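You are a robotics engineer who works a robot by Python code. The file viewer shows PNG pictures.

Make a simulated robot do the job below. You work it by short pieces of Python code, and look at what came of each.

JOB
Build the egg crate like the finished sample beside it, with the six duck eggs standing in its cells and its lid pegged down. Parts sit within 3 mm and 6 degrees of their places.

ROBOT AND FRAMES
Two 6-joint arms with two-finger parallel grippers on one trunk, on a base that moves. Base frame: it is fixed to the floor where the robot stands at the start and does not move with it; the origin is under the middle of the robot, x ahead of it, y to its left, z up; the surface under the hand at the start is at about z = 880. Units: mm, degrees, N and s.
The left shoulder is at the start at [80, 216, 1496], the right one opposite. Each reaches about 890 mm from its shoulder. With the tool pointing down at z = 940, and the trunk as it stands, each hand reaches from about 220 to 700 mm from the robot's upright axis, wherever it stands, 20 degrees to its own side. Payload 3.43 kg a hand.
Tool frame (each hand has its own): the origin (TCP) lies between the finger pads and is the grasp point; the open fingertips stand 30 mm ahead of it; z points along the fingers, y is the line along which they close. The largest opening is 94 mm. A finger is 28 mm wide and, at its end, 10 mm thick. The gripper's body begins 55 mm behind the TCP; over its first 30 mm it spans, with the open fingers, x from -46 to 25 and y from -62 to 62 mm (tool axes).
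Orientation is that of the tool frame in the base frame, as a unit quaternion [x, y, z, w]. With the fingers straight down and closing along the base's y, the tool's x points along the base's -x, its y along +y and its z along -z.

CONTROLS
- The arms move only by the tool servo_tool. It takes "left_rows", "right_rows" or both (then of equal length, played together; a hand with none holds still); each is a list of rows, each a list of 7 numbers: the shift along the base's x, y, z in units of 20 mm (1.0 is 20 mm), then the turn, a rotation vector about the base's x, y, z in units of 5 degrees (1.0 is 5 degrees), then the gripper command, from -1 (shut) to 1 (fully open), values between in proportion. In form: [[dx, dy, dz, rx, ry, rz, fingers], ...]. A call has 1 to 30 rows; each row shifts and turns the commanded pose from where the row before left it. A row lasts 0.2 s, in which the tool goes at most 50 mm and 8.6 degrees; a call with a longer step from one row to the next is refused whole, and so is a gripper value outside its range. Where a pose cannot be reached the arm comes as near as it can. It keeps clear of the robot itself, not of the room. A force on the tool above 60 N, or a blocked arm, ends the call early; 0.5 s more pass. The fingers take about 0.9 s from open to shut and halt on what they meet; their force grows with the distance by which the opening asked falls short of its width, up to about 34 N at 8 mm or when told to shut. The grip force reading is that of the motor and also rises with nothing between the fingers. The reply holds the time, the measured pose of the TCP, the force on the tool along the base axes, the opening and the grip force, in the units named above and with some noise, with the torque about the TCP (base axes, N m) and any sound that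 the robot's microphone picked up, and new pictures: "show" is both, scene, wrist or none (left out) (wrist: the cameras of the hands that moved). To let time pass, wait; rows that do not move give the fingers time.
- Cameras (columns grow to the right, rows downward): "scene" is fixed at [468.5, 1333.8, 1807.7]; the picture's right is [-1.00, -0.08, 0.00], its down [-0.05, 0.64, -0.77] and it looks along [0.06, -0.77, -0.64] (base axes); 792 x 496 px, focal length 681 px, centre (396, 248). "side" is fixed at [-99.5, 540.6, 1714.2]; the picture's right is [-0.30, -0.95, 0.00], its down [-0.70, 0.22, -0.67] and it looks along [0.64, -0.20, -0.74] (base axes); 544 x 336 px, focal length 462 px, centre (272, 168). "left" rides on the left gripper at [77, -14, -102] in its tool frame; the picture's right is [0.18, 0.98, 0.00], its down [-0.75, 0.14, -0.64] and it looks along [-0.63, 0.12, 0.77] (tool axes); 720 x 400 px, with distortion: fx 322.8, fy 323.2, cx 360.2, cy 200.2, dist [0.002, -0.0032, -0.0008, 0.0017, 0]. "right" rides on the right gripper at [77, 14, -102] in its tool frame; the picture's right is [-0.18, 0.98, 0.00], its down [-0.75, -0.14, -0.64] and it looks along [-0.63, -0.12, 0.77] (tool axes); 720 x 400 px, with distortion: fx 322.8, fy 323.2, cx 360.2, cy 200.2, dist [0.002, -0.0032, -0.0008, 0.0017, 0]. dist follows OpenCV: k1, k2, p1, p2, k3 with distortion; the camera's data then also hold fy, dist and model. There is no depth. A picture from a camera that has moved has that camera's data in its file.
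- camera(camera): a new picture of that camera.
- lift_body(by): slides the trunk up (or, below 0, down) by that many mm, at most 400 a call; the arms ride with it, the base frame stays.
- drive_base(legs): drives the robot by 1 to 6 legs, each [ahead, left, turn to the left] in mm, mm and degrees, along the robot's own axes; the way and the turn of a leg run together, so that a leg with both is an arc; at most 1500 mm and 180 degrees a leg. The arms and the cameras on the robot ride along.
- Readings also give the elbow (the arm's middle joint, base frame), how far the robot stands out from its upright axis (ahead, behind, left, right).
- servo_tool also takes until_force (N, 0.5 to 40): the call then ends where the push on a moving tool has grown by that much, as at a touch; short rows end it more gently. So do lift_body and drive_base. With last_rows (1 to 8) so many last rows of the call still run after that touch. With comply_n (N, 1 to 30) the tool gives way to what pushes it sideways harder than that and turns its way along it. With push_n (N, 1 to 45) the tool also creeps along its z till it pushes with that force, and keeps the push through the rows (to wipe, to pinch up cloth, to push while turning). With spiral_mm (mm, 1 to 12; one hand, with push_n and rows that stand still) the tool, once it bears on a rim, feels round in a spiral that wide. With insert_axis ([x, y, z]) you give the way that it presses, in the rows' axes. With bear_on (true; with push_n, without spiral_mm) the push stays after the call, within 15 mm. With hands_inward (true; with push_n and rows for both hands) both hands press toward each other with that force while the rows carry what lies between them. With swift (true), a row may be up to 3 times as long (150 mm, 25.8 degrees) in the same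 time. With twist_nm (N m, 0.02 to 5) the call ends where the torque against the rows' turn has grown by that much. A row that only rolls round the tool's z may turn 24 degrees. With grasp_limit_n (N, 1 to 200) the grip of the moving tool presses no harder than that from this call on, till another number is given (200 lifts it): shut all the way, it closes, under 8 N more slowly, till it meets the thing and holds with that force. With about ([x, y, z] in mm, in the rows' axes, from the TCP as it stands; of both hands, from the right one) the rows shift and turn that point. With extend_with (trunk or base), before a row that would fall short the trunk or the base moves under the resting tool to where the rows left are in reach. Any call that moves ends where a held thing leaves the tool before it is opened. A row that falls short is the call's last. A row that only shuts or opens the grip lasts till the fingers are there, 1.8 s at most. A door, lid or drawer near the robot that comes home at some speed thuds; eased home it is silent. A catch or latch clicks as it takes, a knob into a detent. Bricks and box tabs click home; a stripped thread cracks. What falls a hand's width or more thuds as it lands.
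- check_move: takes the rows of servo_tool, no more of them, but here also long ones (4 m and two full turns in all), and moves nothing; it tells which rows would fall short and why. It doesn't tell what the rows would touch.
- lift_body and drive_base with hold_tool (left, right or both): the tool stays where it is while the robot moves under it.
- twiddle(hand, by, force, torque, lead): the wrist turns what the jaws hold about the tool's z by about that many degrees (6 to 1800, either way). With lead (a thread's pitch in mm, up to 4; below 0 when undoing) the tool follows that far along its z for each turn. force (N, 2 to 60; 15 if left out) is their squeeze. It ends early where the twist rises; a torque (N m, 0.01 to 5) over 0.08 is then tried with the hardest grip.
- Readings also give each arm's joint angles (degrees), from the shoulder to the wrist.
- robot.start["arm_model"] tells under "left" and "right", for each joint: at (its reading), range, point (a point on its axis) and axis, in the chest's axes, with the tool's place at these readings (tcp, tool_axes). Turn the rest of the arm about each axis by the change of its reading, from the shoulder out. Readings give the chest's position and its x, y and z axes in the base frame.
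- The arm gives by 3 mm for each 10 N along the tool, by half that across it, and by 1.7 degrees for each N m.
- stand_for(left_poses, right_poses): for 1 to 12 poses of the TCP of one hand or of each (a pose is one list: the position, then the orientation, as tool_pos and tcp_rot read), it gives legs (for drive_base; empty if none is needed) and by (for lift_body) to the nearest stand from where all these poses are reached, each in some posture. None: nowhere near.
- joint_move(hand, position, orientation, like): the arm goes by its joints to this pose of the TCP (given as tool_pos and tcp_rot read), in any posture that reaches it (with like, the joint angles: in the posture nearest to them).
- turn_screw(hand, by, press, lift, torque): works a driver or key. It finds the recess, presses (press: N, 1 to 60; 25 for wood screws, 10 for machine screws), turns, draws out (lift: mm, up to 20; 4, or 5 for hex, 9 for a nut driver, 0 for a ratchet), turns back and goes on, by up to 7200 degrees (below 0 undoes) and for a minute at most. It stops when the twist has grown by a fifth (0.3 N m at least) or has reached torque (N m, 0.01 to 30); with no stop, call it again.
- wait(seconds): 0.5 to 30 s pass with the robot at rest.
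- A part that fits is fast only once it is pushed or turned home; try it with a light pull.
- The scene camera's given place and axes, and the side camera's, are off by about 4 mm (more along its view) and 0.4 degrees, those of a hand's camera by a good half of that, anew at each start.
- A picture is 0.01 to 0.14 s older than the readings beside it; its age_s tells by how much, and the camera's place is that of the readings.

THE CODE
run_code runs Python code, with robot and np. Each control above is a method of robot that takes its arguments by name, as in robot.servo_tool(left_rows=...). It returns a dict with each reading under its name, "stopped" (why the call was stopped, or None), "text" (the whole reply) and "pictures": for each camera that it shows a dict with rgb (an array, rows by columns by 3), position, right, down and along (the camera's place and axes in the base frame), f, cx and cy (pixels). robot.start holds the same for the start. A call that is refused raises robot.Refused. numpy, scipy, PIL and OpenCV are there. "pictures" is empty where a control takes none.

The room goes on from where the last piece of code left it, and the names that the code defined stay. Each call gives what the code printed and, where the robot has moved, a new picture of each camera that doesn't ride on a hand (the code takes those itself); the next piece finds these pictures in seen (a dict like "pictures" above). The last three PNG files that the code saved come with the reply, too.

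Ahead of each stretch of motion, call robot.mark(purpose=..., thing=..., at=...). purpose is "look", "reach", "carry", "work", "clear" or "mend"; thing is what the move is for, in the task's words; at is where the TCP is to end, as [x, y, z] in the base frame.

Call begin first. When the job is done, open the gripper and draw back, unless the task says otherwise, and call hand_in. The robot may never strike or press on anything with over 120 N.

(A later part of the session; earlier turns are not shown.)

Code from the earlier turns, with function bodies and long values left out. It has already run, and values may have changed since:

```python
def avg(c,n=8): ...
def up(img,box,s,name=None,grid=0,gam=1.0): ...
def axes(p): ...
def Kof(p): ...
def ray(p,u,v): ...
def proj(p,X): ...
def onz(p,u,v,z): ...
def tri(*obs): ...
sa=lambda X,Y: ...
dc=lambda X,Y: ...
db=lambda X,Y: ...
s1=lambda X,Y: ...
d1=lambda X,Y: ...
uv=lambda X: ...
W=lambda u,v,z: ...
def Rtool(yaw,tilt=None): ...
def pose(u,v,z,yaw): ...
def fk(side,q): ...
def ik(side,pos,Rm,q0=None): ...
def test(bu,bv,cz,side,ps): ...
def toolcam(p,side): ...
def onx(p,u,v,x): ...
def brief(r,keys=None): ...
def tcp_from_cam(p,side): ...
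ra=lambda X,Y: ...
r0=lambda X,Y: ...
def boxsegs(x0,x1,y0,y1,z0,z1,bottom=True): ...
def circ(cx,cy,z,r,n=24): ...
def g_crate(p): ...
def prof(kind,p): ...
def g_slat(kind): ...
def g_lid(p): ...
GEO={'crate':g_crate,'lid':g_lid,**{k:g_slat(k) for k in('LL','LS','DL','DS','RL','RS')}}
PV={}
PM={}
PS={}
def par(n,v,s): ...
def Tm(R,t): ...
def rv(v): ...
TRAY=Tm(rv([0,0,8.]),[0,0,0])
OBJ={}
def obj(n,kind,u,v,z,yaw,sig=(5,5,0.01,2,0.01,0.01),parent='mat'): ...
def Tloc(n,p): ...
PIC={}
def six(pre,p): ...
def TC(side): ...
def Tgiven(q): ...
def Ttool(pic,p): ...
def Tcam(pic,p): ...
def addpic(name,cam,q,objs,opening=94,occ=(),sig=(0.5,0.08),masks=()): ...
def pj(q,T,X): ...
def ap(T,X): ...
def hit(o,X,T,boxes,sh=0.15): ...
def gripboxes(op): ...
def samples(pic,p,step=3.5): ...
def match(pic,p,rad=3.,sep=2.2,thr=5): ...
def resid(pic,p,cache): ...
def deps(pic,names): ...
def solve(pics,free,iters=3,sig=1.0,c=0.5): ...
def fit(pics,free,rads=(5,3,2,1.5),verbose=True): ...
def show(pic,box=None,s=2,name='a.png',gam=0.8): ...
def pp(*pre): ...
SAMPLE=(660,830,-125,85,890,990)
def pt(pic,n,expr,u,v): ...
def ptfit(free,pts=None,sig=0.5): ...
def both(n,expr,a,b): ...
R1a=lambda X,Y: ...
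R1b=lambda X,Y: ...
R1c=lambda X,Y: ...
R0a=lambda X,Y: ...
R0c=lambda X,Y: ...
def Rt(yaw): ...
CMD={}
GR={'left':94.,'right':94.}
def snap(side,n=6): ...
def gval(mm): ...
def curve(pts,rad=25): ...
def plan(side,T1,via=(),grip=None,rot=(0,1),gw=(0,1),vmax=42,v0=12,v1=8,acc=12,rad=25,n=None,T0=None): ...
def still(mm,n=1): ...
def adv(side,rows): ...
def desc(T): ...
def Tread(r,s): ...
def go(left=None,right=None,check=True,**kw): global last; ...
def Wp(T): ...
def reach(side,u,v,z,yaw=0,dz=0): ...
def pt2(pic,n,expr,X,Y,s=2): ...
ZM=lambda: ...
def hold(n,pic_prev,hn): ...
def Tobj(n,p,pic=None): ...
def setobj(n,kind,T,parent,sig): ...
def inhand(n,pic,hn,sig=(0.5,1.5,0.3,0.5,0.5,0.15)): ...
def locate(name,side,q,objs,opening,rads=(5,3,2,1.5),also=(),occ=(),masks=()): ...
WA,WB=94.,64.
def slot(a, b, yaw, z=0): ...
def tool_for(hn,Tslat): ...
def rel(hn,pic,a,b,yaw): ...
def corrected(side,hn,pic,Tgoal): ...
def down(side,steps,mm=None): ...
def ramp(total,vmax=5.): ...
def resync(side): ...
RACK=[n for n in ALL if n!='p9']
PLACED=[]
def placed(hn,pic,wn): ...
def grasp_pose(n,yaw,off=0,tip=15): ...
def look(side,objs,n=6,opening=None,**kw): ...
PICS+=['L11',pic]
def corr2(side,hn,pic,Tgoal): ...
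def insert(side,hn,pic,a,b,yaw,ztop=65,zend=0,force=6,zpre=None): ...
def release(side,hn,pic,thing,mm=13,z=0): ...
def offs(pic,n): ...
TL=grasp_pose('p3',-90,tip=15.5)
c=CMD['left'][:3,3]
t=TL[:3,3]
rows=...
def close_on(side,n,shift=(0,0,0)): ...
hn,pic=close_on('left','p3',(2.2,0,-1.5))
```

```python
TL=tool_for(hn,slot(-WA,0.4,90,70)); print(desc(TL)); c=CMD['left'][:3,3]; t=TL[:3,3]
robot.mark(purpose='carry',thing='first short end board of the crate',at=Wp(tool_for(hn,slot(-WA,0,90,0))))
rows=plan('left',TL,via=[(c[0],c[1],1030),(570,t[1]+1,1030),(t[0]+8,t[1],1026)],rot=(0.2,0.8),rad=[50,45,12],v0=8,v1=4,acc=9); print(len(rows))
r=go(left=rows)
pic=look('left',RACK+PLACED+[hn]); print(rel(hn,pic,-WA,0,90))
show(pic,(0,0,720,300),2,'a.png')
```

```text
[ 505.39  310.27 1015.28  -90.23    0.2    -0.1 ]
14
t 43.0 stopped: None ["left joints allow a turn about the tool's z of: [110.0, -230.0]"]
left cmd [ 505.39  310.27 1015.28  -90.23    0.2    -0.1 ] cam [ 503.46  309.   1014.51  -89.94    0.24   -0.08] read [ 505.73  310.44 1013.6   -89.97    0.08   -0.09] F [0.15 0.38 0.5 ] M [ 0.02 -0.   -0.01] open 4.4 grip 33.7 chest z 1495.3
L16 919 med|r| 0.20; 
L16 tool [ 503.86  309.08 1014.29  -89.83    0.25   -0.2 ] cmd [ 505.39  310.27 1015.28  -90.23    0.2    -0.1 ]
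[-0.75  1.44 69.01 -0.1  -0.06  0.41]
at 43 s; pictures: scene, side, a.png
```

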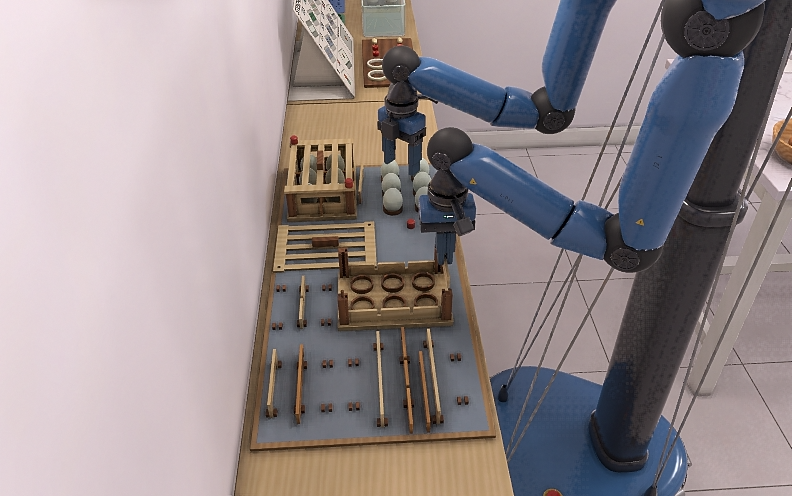

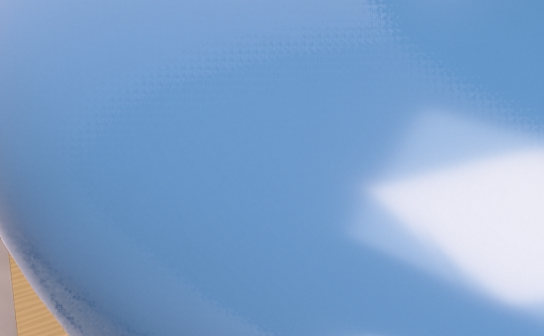

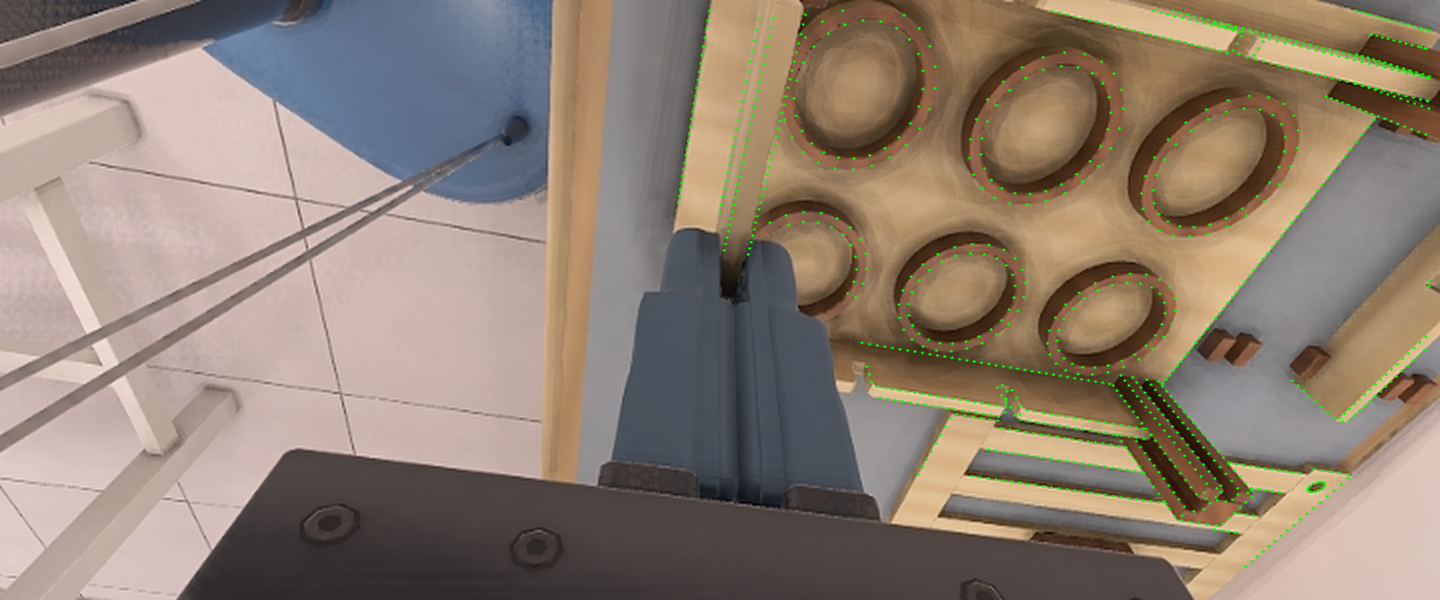

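```python
PICS+=['L15',pic]
fit(PICS,lambda n:True,rads=(2,1.5),verbose=False); pp('crate','w9','w4',hn,'left'); print(rel(hn,pic,-WA,0,90))
def fine(side,hn,pic,a,b,yaw,z):
    T=corr2(side,hn,pic,slot(a,b,yaw,z)); go(**{side:plan(side,T,n=2)},check=False)
    pic=look(side,RACK+PLACED+[hn]); print('now',rel(hn,pic,a,b,yaw)); return pic
pic=fine('left',hn,pic,-WA,0,90,67.5)
```

```text
crate u=599.67(0.27) v=309.96(0.27) yaw=-0.29(0.06)
w9 u=1.00(0.20) v=-63.94(0.20) z=-0.00(0.27) yaw=179.95(0.13) rx=0.90(0.21) ry=0.05(0.16)
w4 u=1.12(0.53) v=63.89(0.25) z=0.18(0.31) yaw=-179.69(0.11) rx=0.15(0.45) ry=-0.04(0.18)
h3 u=0.25(0.50) v=0.02(0.11) z=-44.90(0.29) yaw=-0.03(0.10) rx=0.08(0.17) ry=0.20(0.15)
left x=-0.40(0.15) rx=0.28(0.04) y=1.72(0.39) ry=0.03(0.05) z=1.67(0.61) rz=-0.04(0.05)
[-0.83  1.58 69.07 -0.08 -0.05  0.41]
t 43.9 stopped: None ["left joints allow a turn about the tool's z of: [110.0, -230.0]"]
left cmd [ 506.96  311.09 1013.71  -90.64    0.2    -0.1 ] cam [ 507.01  310.22 1013.76  -90.46    0.13   -0.15] read [ 507.88  310.64 1013.4   -90.46    0.24   -0.1 ] F [0. 0. 0.] M [0.   0.   0.02] open 4.4 grip 34.3 chest z 1495.3
L17 950 med|r| 0.18; 
L17 tool [ 505.52  310.08 1012.78  -90.34    0.18   -0.15] cmd [ 506.96  311.09 1013.71  -90.64    0.2    -0.1 ]
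now [ 0.03  0.05 67.51 -0.06  0.02 -0.08]
at 44 s; pictures: scene, side
```

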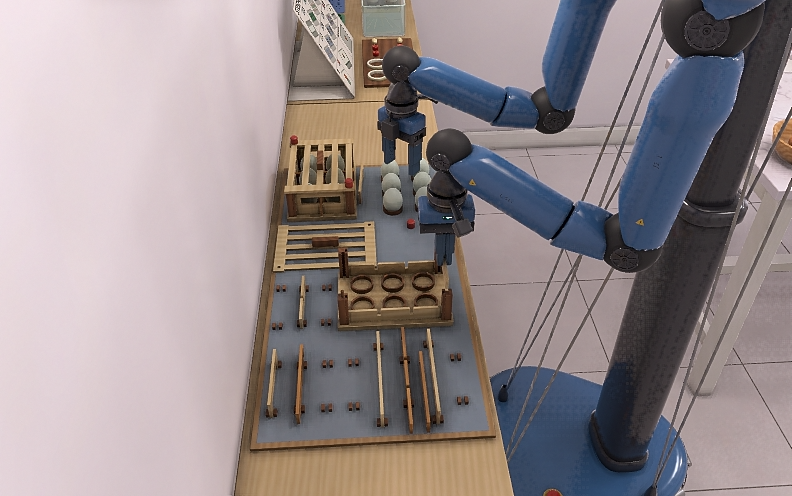

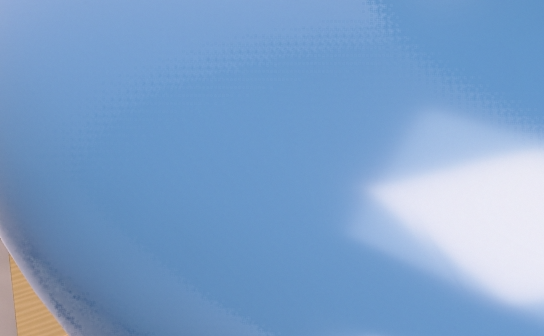

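```python
def slide(side,hn,pic,a,b,yaw,zend=0,force=6,slow=4):
    z=rel(hn,pic,a,b,yaw)[2]; rest=z-1.5*slow-zend-4.5
    rows=down(side,[1.5]*slow+ramp(rest)+[2.5,1.5,1.0,0.8,0.7])
    r=go(**{side:rows},until_force=force)
    if r['stopped']: resync(side)
    pic=look(side,RACK+PLACED+[hn]); print('in slot',rel(hn,pic,a,b,yaw)); return pic
def adopt(side,pic,k=0.8):
    CMD[side][:3,3]+=k*(Ttool(pic,PV)[:3,3]-CMD[side][:3,3])
pic=slide('left',hn,pic,-WA,0,90)
show(pic,(0,0,720,300),1.5,'a.png')
```

```text
t 48.4 stopped: stopped in row 20 (left hand): the force on the tool changed by as much as was asked; the commanded pose now lies on the row's line, as far along as the tool got ["left joints allow a turn about the tool's z of: [110.0, -230.0]", "stopped in row 20 (left hand): the force on the tool changed by as much as was asked; the commanded pose now lies on the row's line, as far along as the tool got"]
left cmd [506.96 311.09 944.19 -90.64   0.2   -0.1 ] cam [507.14 309.34 948.44 -90.5    0.06  -0.08] read [507.75 311.16 947.5  -90.46   0.16  -0.01] F [-0.03 -0.91  0.7 ] M [-0.05 -0.   -0.02] open 4.4 grip 34.0 chest z 1495.2
L18 819 med|r| 0.22; 
L18 tool [506.15 309.94 948.12 -90.32   0.12  -0.07] cmd [506.96 311.09 947.97 -90.64   0.2   -0.1 ]
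in slot [-0.15 -0.52  2.85  0.01  0.08 -0.06]
at 48 s; pictures: scene, side, a.png
```

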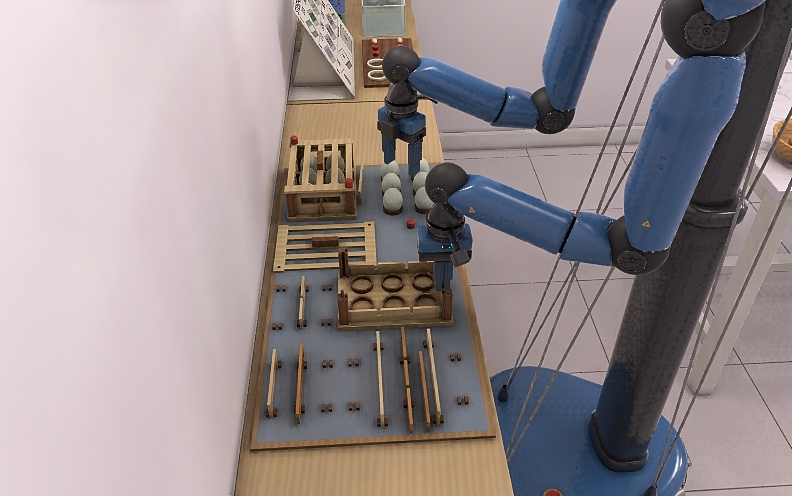

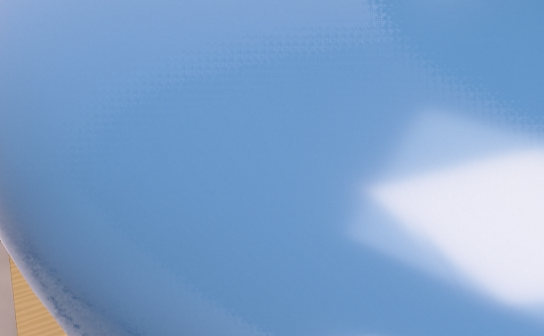

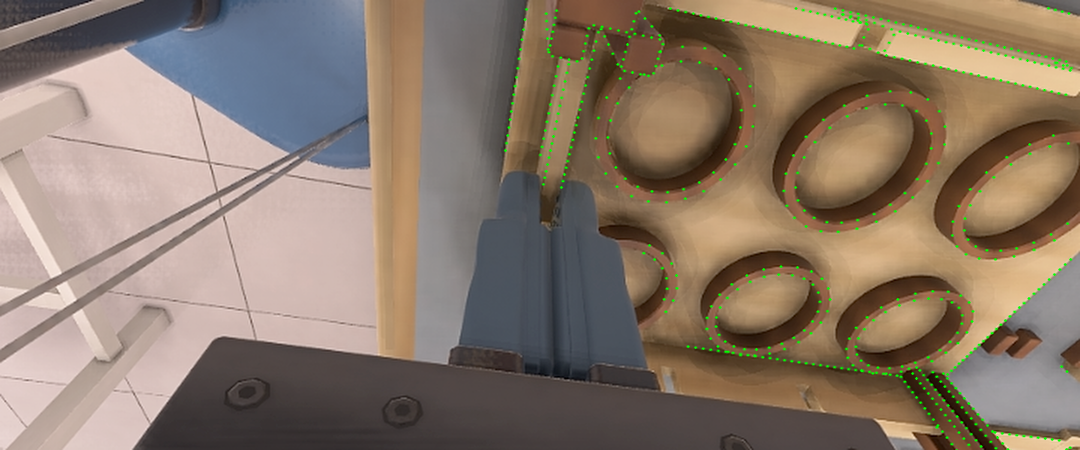

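```python
release('left',hn,pic,'first short end board of the crate'); PS['w3.z']=3
pic=look('left',RACK+PLACED,also=('w3',)); pp('w3'); print(desc(Ttool(pic,PV)))
show(pic,(260,0,520,260),4,'a.png')
```

```text
t 49.2 stopped: None ["left joints allow a turn about the tool's z of: [110.0, -230.0]"]
left cmd [506.96 311.09 947.97 -90.64   0.2   -0.1 ] cam [506.28 309.91 947.08 -90.41   0.18  -0.07] read [505.74 310.54 948.4  -90.46   0.15  -0.17] F [ 0.09 -0.11  0.5 ] M [-0.   -0.02 -0.01] open 13.1 grip 0.0 chest z 1495.3
L19 849 med|r| 0.21; 
L19 tool [505.1  309.94 947.78 -90.33   0.17  -0.11] cmd [506.96 311.09 947.97 -90.64   0.2   -0.1 ]
w3 u=-94.18(0.15) v=-0.44(0.63) z=1.36(1.12) yaw=89.88(0.15) rx=-0.29(0.23) ry=-0.02(0.20)
[505.1  309.94 947.78 -90.33   0.17  -0.11]
at 49 s; pictures: scene, side, a.png
```

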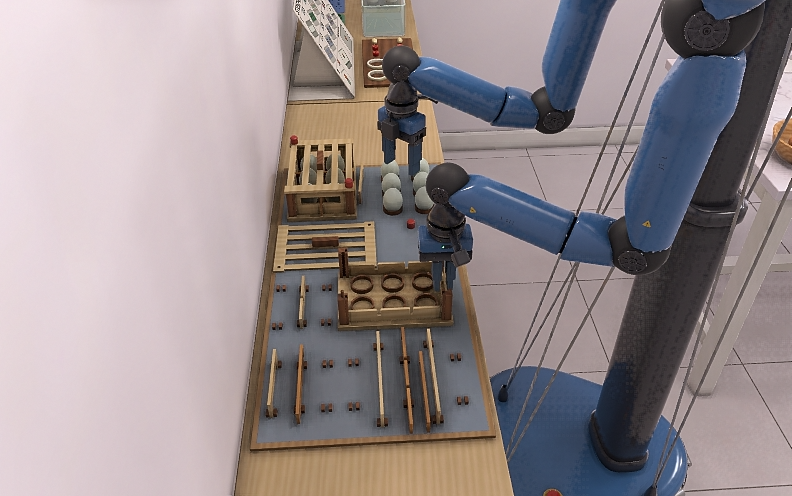

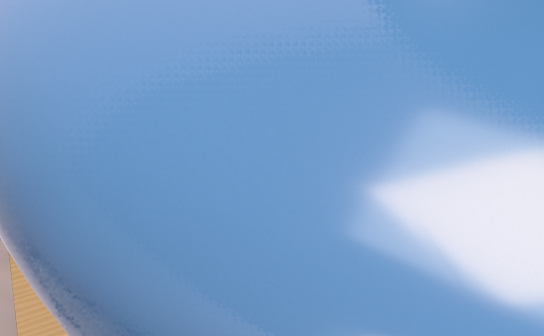

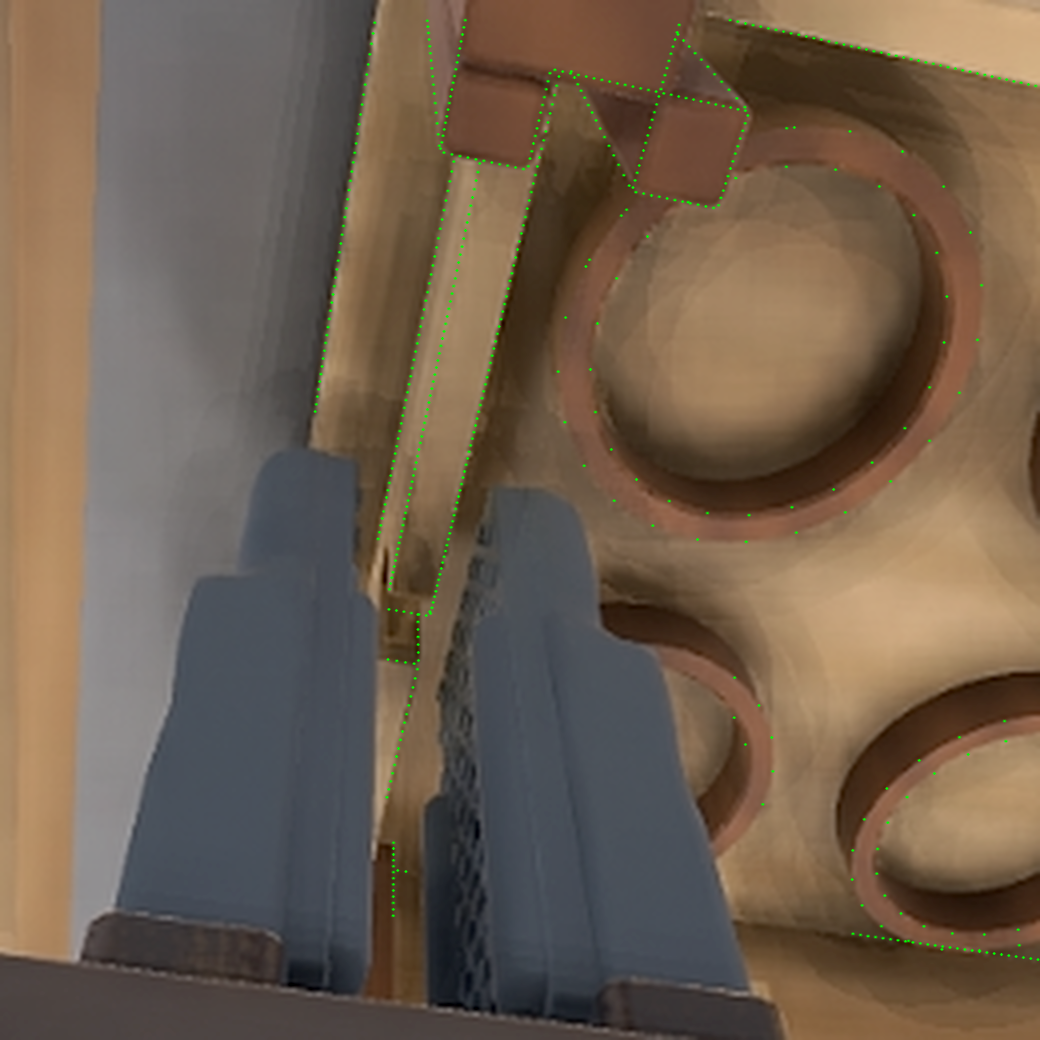

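```python
PV['w3.z']=0; PICS.append(pic); adopt('left',pic)
TL=grasp_pose('p10',-90,tip=15.5); c=CMD['left'][:3,3]; t=TL[:3,3]
robot.mark(purpose='reach',thing='second short end board of the crate',at=Wp(TL))
rows=plan('left',TL,via=[(c[0],c[1],995),(t[0],t[1],990)],grip=18,gw=(0.2,0.6),rot=(0.12,0.85),rad=[30,35],v0=8,v1=5); print(len(rows))
r=go(left=rows)
pic=look('left',RACK+PLACED); d=offs(pic,'p10')
show(pic,(0,0,720,300),2,'a.png')
```

```text
12
t 52.1 stopped: None ["left joints allow a turn about the tool's z of: [90.0, -240.0]"]
left cmd [774.57 317.53 933.9  -90.48  -0.     0.  ] cam [775.4  317.8  934.37 -90.38   0.    -0.31] read [776.4  317.94 934.2  -90.3   -0.01  -0.16] F [-0.3   0.04  0.5 ] M [-0.02 -0.02  0.02] open 17.2 grip 0.1 chest z 1495.3
L20 370 med|r| 0.28; 
L20 tool [774.88 317.88 935.03 -90.49   0.02  -0.33] cmd [774.57 317.53 933.9  -90.48  -0.     0.  ]
p10 in tool [-0.36 -0.57 46.62] lateral shift to centre [-0.3  0.   0. ]
at 52 s; pictures: scene, side, a.png
```

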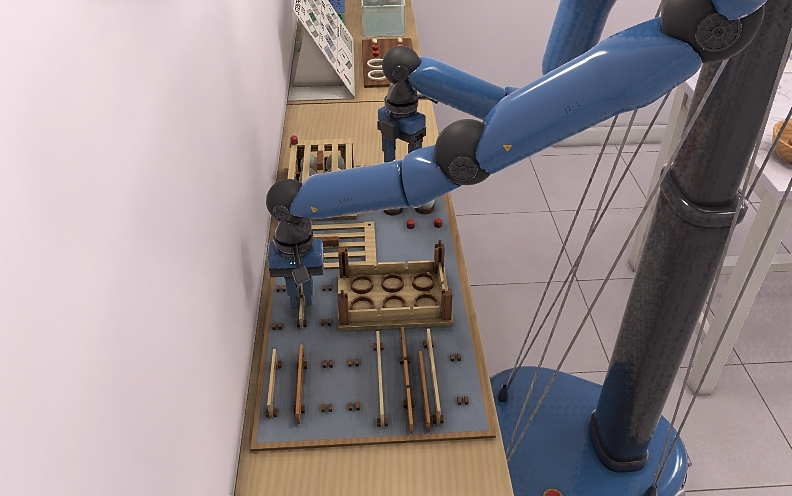

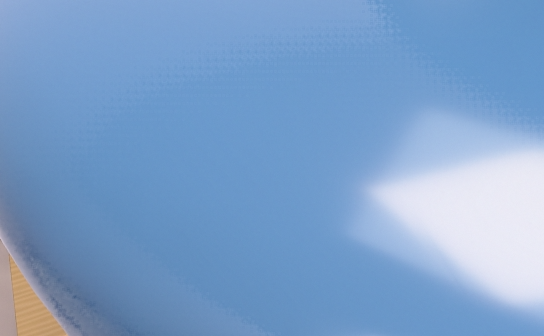

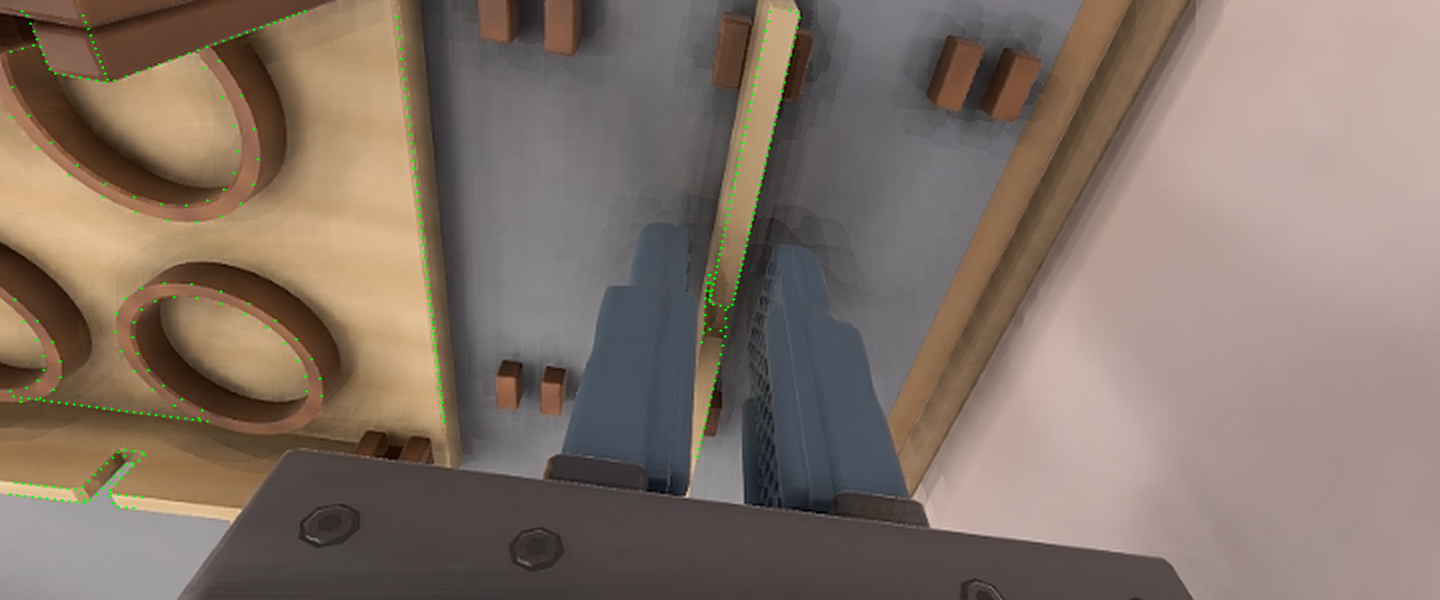

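```python
PICS.append(pic); fit(PICS,lambda n:True,rads=(2,1.5),verbose=False); pp('crate','p10','w9','w4','w3'); d=offs(pic,'p10')
hn,pic=close_on('left','p10',d if np.linalg.norm(d)>0.6 else (0,0,0)); adopt('left',pic,0.5)
TL=tool_for(hn,slot(WA,-0.4,90,70)); print(desc(TL)); c=CMD['left'][:3,3]; t=TL[:3,3]
robot.mark(purpose='carry',thing='second short end board of the crate',at=Wp(tool_for(hn,slot(WA,0,90,0))))
rows=plan('left',TL,via=[(c[0],c[1],1020),(t[0]+40,t[1],1030),(t[0]+6,t[1],1026)],rot=(0.3,0.8),rad=[40,20,12],v0=8,v1=4,acc=9); print(len(rows))
r=go(left=rows)
pic=look('left',RACK+PLACED+[hn]); print(rel(hn,pic,WA,0,90))
show(pic,(0,0,720,300),2,'a.png')
```

```text
crate u=599.85(0.25) v=309.92(0.26) yaw=-0.29(0.05)
p10 u=774.68(0.30) v=317.57(0.33) yaw=89.68(0.11)
w9 u=0.97(0.12) v=-63.82(0.14) z=0.29(0.16) yaw=179.87(0.12) rx=1.13(0.18) ry=-0.02(0.15)
w4 u=1.38(0.31) v=63.55(0.10) z=0.12(0.29) yaw=-179.70(0.05) rx=0.81(0.16) ry=-0.03(0.18)
w3 u=-94.02(0.29) v=-0.10(0.63) z=-0.98(1.23) yaw=89.81(0.16) rx=-0.12(0.47) ry=-0.01(0.20)
p10 in tool [-0.33 -0.56 46.37] lateral shift to centre [-0.31  0.    0.  ]
t 52.8 stopped: None ["left joints allow a turn about the tool's z of: [90.0, -240.0]"]
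left cmd [774.57 317.53 933.9  -90.48  -0.     0.  ] cam [773.37 317.95 933.59 -90.43   0.03  -0.1 ] read [775.25 319.82 934.1  -90.3   -0.01  -0.16] F [-0.3   0.04 -0.3 ] M [0.01 0.02 0.03] open 4.3 grip 33.5 chest z 1495.3
L21 267 med|r| 0.31; 
L21 tool [774.52 317.76 934.22 -90.38   0.06  -0.22] cmd [774.57 317.53 933.9  -90.48  -0.     0.  ]
before shutting [ -0.25   0.02 -45.77   0.06   0.22   0.06]
L21 325 med|r| 0.27; 
h10 u=-0.01(0.30) v=-0.04(0.10) z=-45.74(0.29) yaw=0.00(0.10) rx=0.04(0.18) ry=0.07(0.15)
[ 693.77  309.   1016.14  -90.29    0.07   -0.04]
8
t 54.7 stopped: None ["left joints allow a turn about the tool's z of: [100.0, -240.0]"]
left cmd [ 693.77  309.   1016.14  -90.29    0.07   -0.04] cam [ 694.65  309.7  1015.75  -90.39   -0.01   -0.18] read [ 696.26  311.73 1015.    -90.3    -0.01   -0.16] F [ 1.58  0.48 -0.5 ] M [-0.   -0.01 -0.02] open 4.1 grip 34.0 chest z 1495.2
L22 712 med|r| 0.26; 
L22 tool [ 693.92  310.54 1016.09  -90.36   -0.1    -0.29] cmd [ 693.77  309.   1016.14  -90.29    0.07   -0.04]
[ 1.   -0.35 69.94 -0.25  0.17 -0.07]
at 55 s; pictures: scene, side, a.png
```

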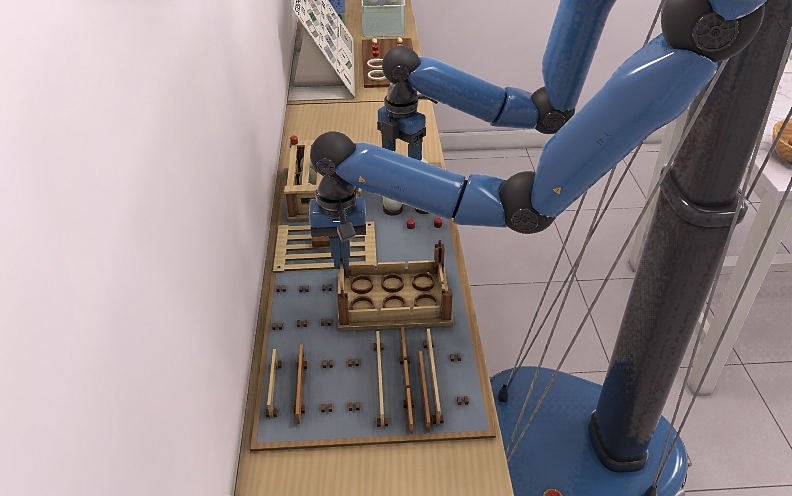

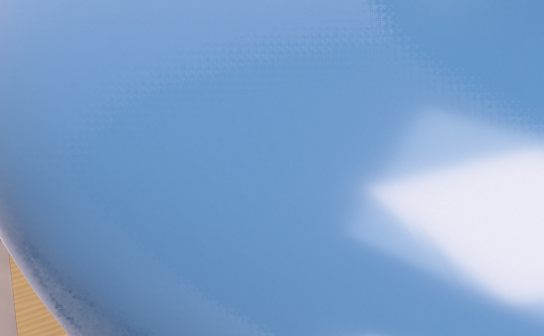

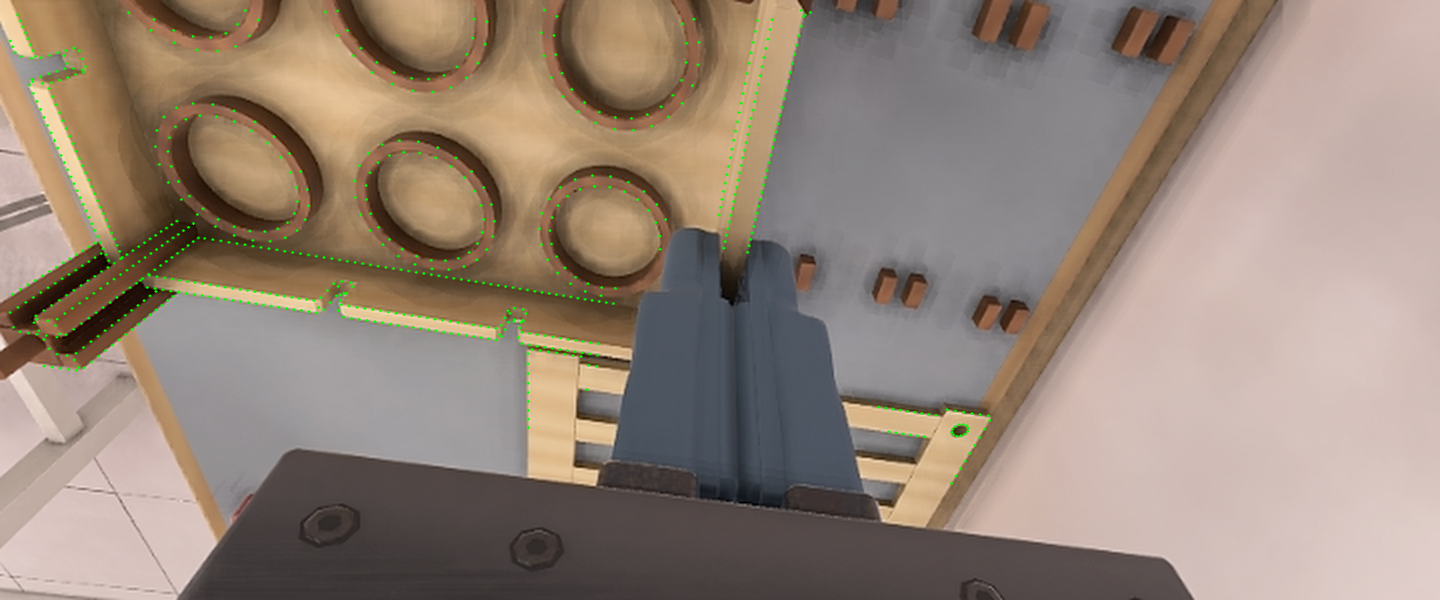

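```python
def refit_on(pic,objs,also=()):
    PIC[pic]['objs']=list(objs); fit([pic],lambda n:n.split('.')[0] in(pic,*also),rads=(2,1.5))
def resid_by(pic):
    r=resid(pic,PV,{}); o=PIC[pic]['obs']
    print({n:(int((o['oi']==i).sum()),round(float(np.median(np.abs(r[o['oi']==i]))),2)) for i,n in enumerate(PIC[pic]['objs']) if (o['oi']==i).any()})
resid_by(pic)
refit_on(pic,['crate']+PLACED+[hn],also=('w3',)); print(rel(hn,pic,WA,0,90)); resid_by(pic); pp('w3')
show(pic,(60,0,380,190),4.5,'a.png')
```

```text
{'crate': (316, 0.3), 'lid': (49, 0.18), 'w9': (184, 0.19), 'w3': (86, 0.43), 'h10': (77, 0.19)}
L22 685 med|r| 0.18; 
[ 1.1  -0.51 70.23 -0.1   0.07 -0.08]
{'crate': (322, 0.21), 'w9': (192, 0.16), 'w3': (94, 0.13), 'h10': (77, 0.19)}
w3 u=-93.70(0.62) v=0.18(0.31) z=0.48(0.72) yaw=89.92(0.21) rx=-0.03(0.46) ry=0.03(0.18)
at 55 s; pictures: a.png
```

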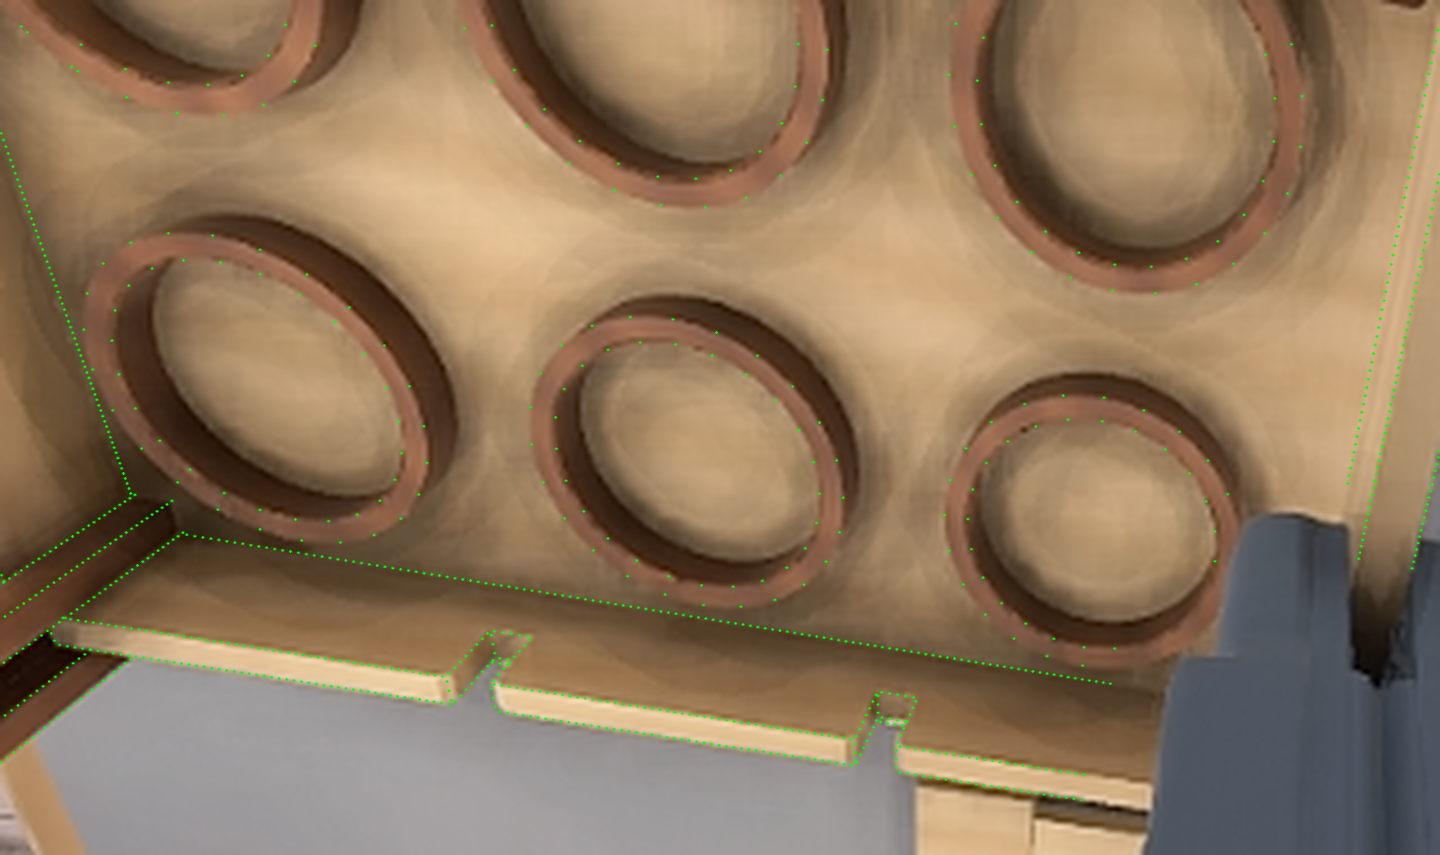

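```python
def insert(side,hn,pic,a,b,yaw,ztop=65,zend=0,force=6):
    T=corr2(side,hn,pic,slot(a,b,yaw,ztop+2.5)); print('to',desc(T))
    rest=ztop+2.5-6-zend-4.5
    rows=plan(side,T,n=2)+down(side,[1.5]*4+ramp(rest)+[2.2,1.3,0.8,0.6,0.5])
    r=go(**{side:rows},until_force=force)
    if r['stopped']: resync(side)
    print('rows',len(rows))
    pic=look(side,['crate']+PLACED+[hn]); print('in slot',rel(hn,pic,a,b,yaw)); return pic
pic=insert('left',hn,pic,WA,0,90)
show(pic,(0,0,720,300),1.5,'a.png')
```

```text
to [ 693.26  307.91 1013.42  -90.21    0.07   -0.04]
t 59.5 stopped: None ["left joints allow a turn about the tool's z of: [100.0, -240.0]"]
left cmd [693.26 307.91 945.02 -90.21   0.07  -0.04] cam [694.05 308.72 945.63 -90.04   0.03  -0.29] read [695.93 308.65 947.   -89.97  -0.02  -0.32] F [ 1.49 -0.21  3.2 ] M [ 0.01 -0.02 -0.03] open 4.1 grip 33.4 chest z 1495.3
rows 23
L23 419 med|r| 0.25; 
L23 tool [693.61 308.65 945.62 -89.89   0.01  -0.25] cmd [693.26 307.91 945.02 -90.21   0.07  -0.04]
in slot [-0.8  -0.01 -0.53 -0.22  0.06  0.4 ]
at 60 s; pictures: scene, side, a.png
```

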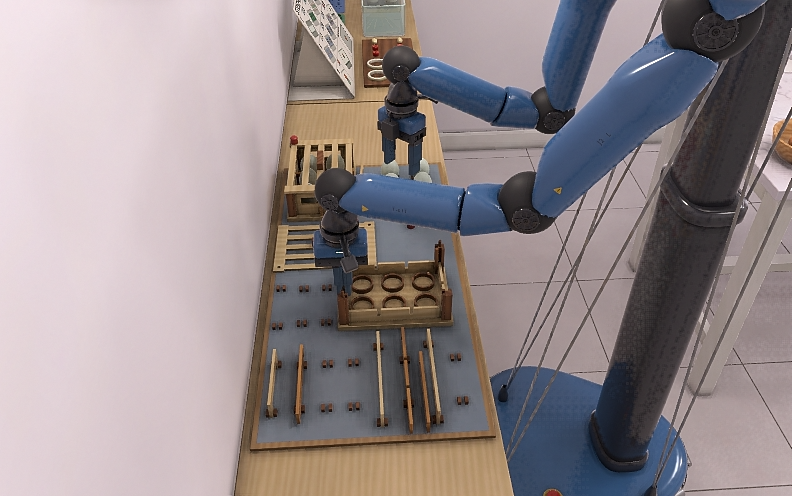

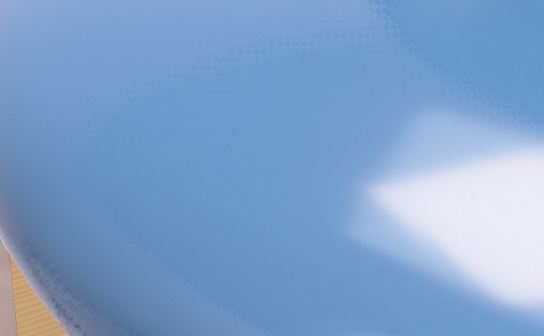

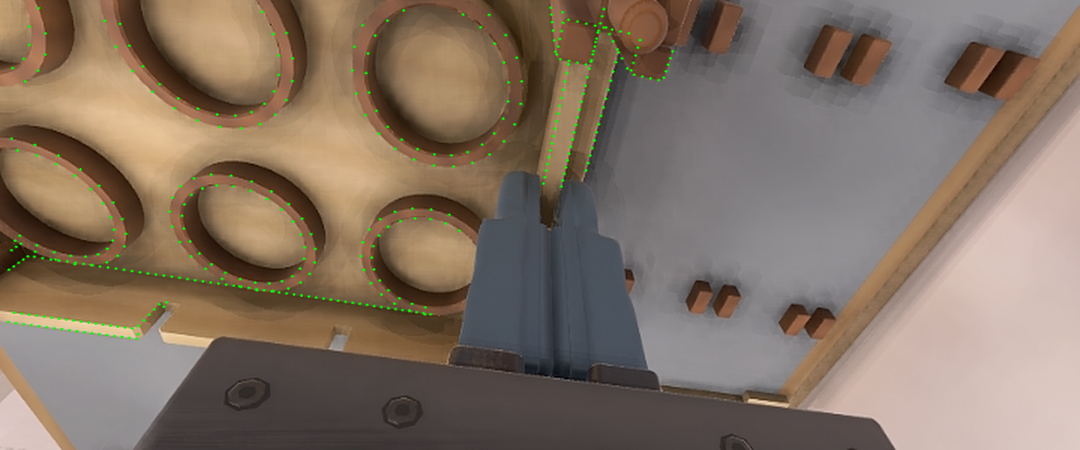

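```python
release('left',hn,pic,'second short end board of the crate'); PICS+=['L22',pic]; adopt('left',pic,0.5)
TL=grasp_pose('p6',-90,tip=15.5); TL[0,3]+=0.5; c=CMD['left'][:3,3]; t=TL[:3,3]
robot.mark(purpose='reach',thing='long divider of the crate',at=Wp(TL))
rows=plan('left',TL,via=[(c[0],c[1],1000),(640,350,1005),(t[0],t[1],985)],grip=15,gw=(0.2,0.6),rot=(0.12,0.85),rad=[30,40,28],v0=8,v1=4,acc=9); print(len(rows))
r=go(left=rows)
pic=look('left',RACK+PLACED); d=offs(pic,'p6')
show(pic,(0,0,720,300),1.5,'a.png')
```

```text
t 60.3 stopped: None ["left joints allow a turn about the tool's z of: [100.0, -240.0]"]
left cmd [693.26 307.91 945.02 -90.21   0.07  -0.04] cam [692.53 308.82 945.28 -90.07  -0.02  -0.24] read [694.57 309.75 943.9  -89.97  -0.02  -0.32] F [-0.3   0.04  0.8 ] M [0.   0.   0.04] open 13.1 grip 0.1 chest z 1495.2
12
t 63.1 stopped: None ["left joints allow a turn about the tool's z of: [70.0, -270.0]"]
left cmd [590.98 513.42 933.95 -90.28   0.     0.  ] cam [590.9  514.21 932.86 -90.11  -0.02  -0.14] read [592.14 515.71 933.1  -89.97  -0.01  -0.16] F [-0.27  0.24  0.  ] M [-0.02 -0.01 -0.01] open 14.9 grip 0.0 chest z 1494.5
L24 702 med|r| 0.14; 
L24 tool [591.04 514.06 932.67 -90.07  -0.02  -0.15] cmd [590.98 513.42 933.95 -90.28   0.     0.  ]
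p6 in tool [-0.63 -0.67 44.22] lateral shift to centre [-0.55  0.    0.  ]
at 63 s; pictures: scene, side, a.png
```

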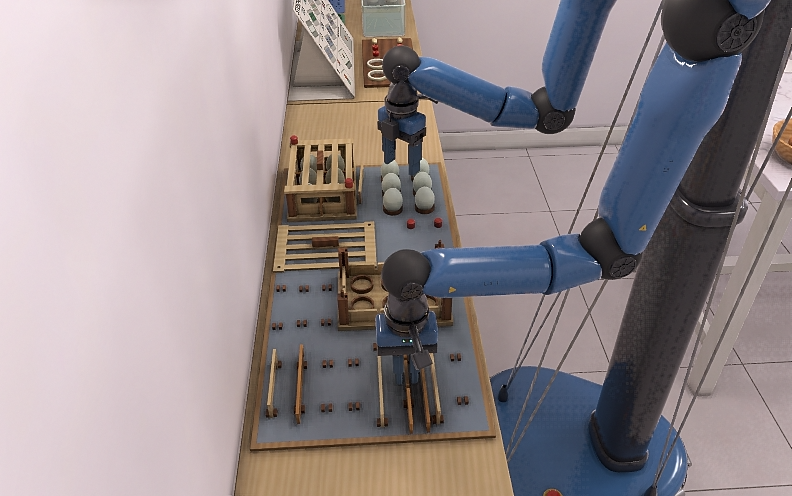

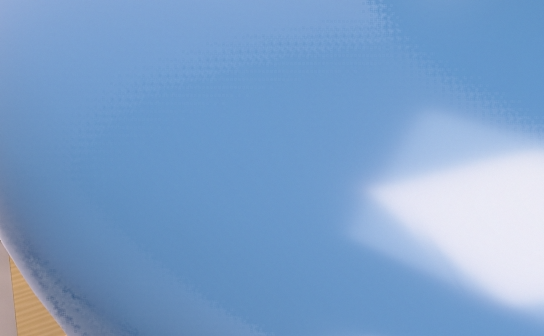

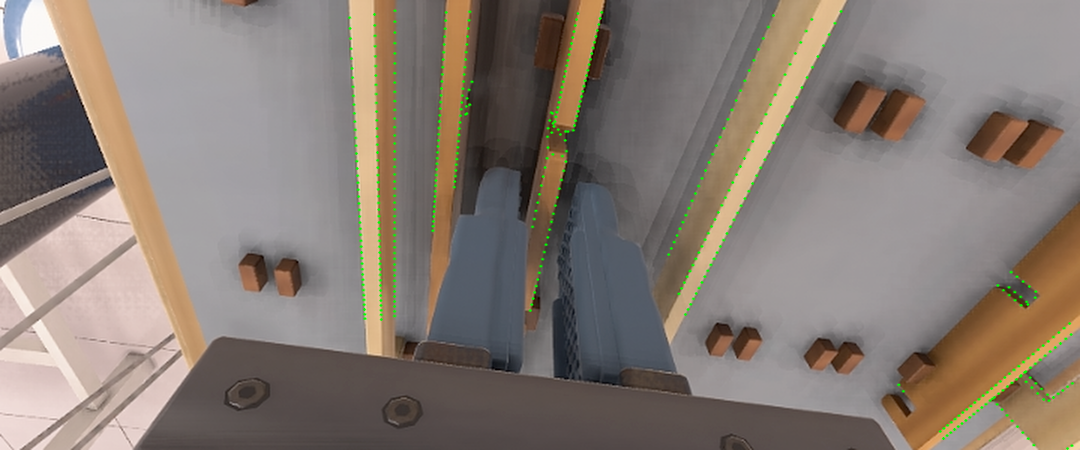

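```python
hn,pic=close_on('left','p6',(-0.55,0,0)); adopt('left',pic,0.5)
TL=tool_for(hn,slot(0.5,-0.3,180,34)); print(desc(TL)); c=CMD['left'][:3,3]; t=TL[:3,3]
robot.mark(purpose='carry',thing='long divider of the crate',at=Wp(tool_for(hn,slot(0.5,-0.3,180,0))))
rows=plan('left',TL,via=[(c[0],c[1],1031),(t[0],400,1034),(t[0],t[1],1034)],rot=(0.17,0.72),rad=[45,30,28],v0=8,v1=4,acc=9); print(len(rows))
r=go(left=rows)
pic=look('left',RACK+PLACED+[hn]); print(rel(hn,pic,0,0,180))
show(pic,(0,0,720,300),2,'a.png')
```

```text
t 64.0 stopped: None ["left joints allow a turn about the tool's z of: [70.0, -270.0]"]
left cmd [590.43 513.42 933.95 -90.28   0.     0.  ] cam [590.21 514.52 933.1  -90.15  -0.06  -0.09] read [591.88 515.34 932.7  -89.97  -0.01  -0.16] F [0.25 0.37 0.3 ] M [ 0.01 -0.   -0.02] open 3.7 grip 34.4 chest z 1494.5
L25 651 med|r| 0.13; 
L25 tool [590.72 514.62 932.67 -90.12  -0.07  -0.17] cmd [590.43 513.42 933.95 -90.28   0.     0.  ]
before shutting [ -1.15   0.37 -44.23  -0.16   0.17  -0.07]
L25 741 med|r| 0.13; 
h6 u=-0.69(0.25) v=-0.04(0.10) z=-44.25(0.29) yaw=-0.01(0.10) rx=0.02(0.17) ry=-0.05(0.15)
[599.61 309.56 978.66  -0.28   0.02  -0.05]
19
t 68.3 stopped: None ["left joints allow a turn about the tool's z of: [190.0, -150.0]"]
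left cmd [599.61 309.56 978.66  -0.28   0.02  -0.05] cam [600.11 310.74 978.19  -0.07   0.18   0.26] read [601.04 310.37 977.4   -0.09   0.13   0.22] F [ 0.14  0.28 -0.2 ] M [-0.01  0.    0.02] open 3.7 grip 34.2 chest z 1494.5
L26 1096 med|r| 0.18; 
L26 tool [600.09 310.03 978.51  -0.07   0.18   0.15] cmd [599.61 309.56 978.66  -0.28   0.02  -0.05]
[-0.82 -0.29 33.84 -0.15 -0.2   0.21]
at 68 s; pictures: scene, side, a.png
```

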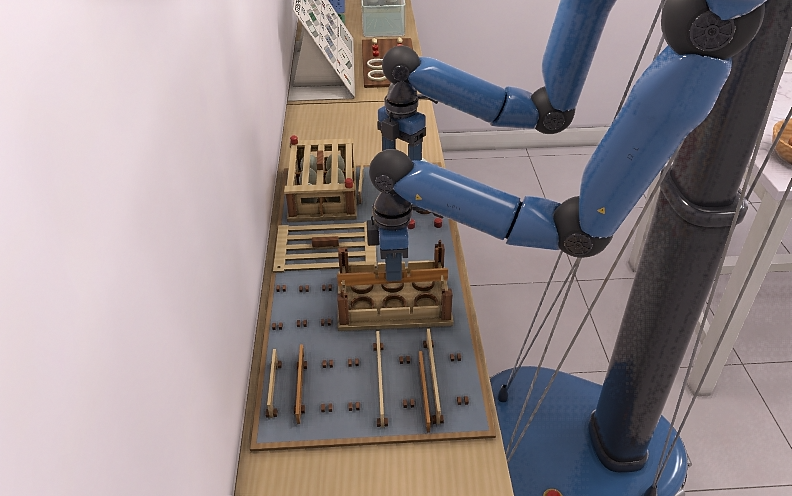

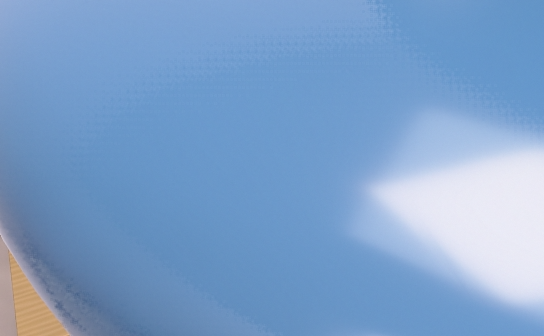

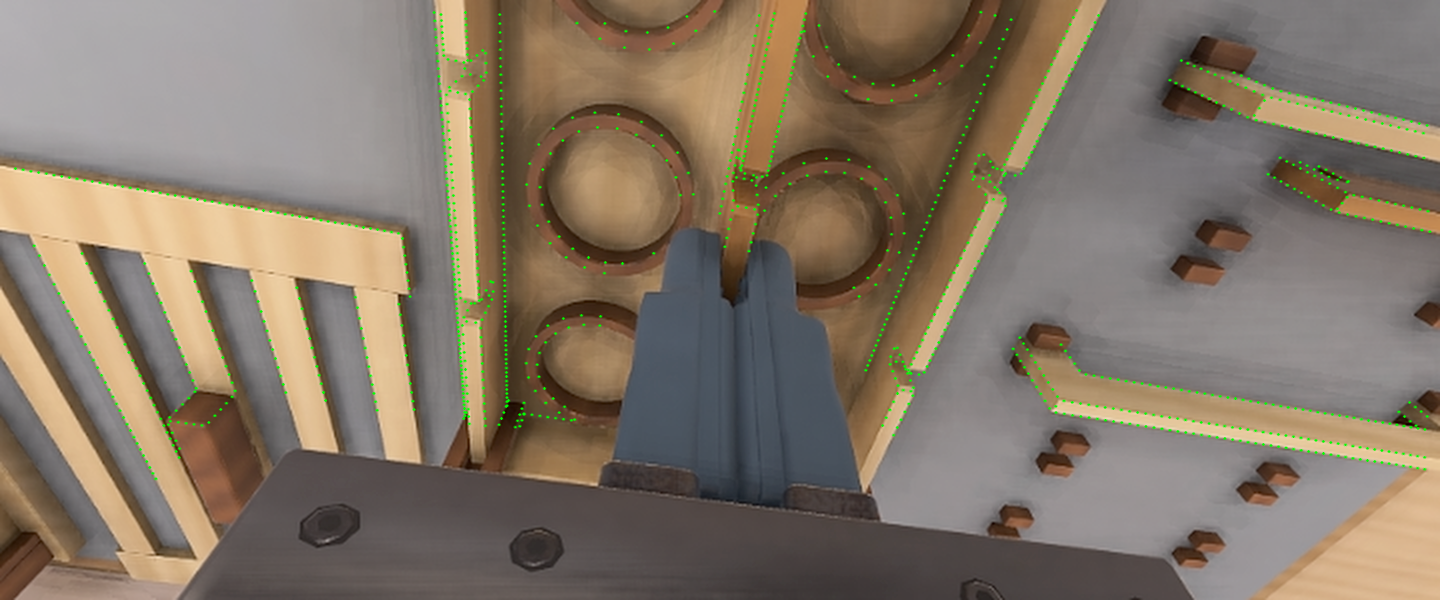

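```python
PICS=[p for p in PICS if p not in('L4','L6','L11','L15')]+['L24',pic]
PS['w3.z']=0.3
fit(PICS,lambda n:True,rads=(2,1.5),verbose=False); pp('crate',*PLACED,hn,'p7','p8'); print(rel(hn,pic,0,0,180))
bn,bf=PV['w3.v'],PV['w10.v']; aa=0.4; bb=(bn+bf)/2; yy=180+np.degrees((bf-bn)/188)
print(aa,bb,yy)
T=corr2('left',hn,pic,slot(aa,bb,yy,31))
rows=plan('left',T,n=2)+down('left',[1.5]*4+[3,3,2.5]+[1.5]*4+[3,3,2.2,1.3,0.8,0.6,0.5])
r=go(left=rows,until_force=6)
if r['stopped']: resync('left')
pic=look('left',['crate']+PLACED+[hn]); print('in slot',rel(hn,pic,0,0,180),len(rows))
show(pic,(0,0,720,300),1.5,'a.png')
```

```text
crate u=599.94(0.24) v=309.92(0.25) yaw=-0.31(0.06)
w9 u=0.90(0.08) v=-63.94(0.10) z=0.23(0.12) yaw=179.88(0.08) rx=1.10(0.15) ry=-0.04(0.11)
w4 u=0.68(0.19) v=63.56(0.10) z=0.25(0.19) yaw=-179.72(0.04) rx=0.80(0.15) ry=-0.14(0.14)
w3 u=-94.10(0.14) v=-0.01(0.16) z=0.01(0.17) yaw=89.86(0.13) rx=-0.16(0.21) ry=0.00(0.16)
w10 u=94.08(0.68) v=-0.80(0.70) z=0.03(0.49) yaw=90.41(0.30) rx=-0.22(0.50) ry=0.00(0.20)
h6 u=-0.85(0.30) v=-0.03(0.10) z=-44.24(0.29) yaw=0.02(0.10) rx=0.04(0.15) ry=-0.05(0.15)
p7 u=563.21(0.28) v=543.18(0.33) yaw=89.73(0.06)
p8 u=545.41(0.27) v=513.44(0.34) yaw=89.74(0.06)
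[-0.96 -0.32 33.48 -0.13 -0.27  0.24]
0.4 -0.40590710070844477 179.7581770638789
t 72.4 stopped: None ["left joints allow a turn about the tool's z of: [190.0, -150.0]"]
left cmd [599.05 308.84 944.28  -0.76   0.02  -0.05] cam [601.45 307.77 944.63  -0.61   0.05  -0.01] read [601.26 311.15 944.7   -0.66   0.11  -0.01] F [-0.65  0.39 -0.1 ] M [-0.02 -0.09  0.02] open 3.7 grip 33.8 chest z 1494.6
L27 541 med|r| 0.21; 
L27 tool [600.45 308.82 944.44  -0.68   0.08   0.03] cmd [599.05 308.84 944.28  -0.76   0.02  -0.05]
in slot [-1.34  1.02 -0.47 -0.04 -0.08 -0.35] 20
at 72 s; pictures: scene, side, a.png
```

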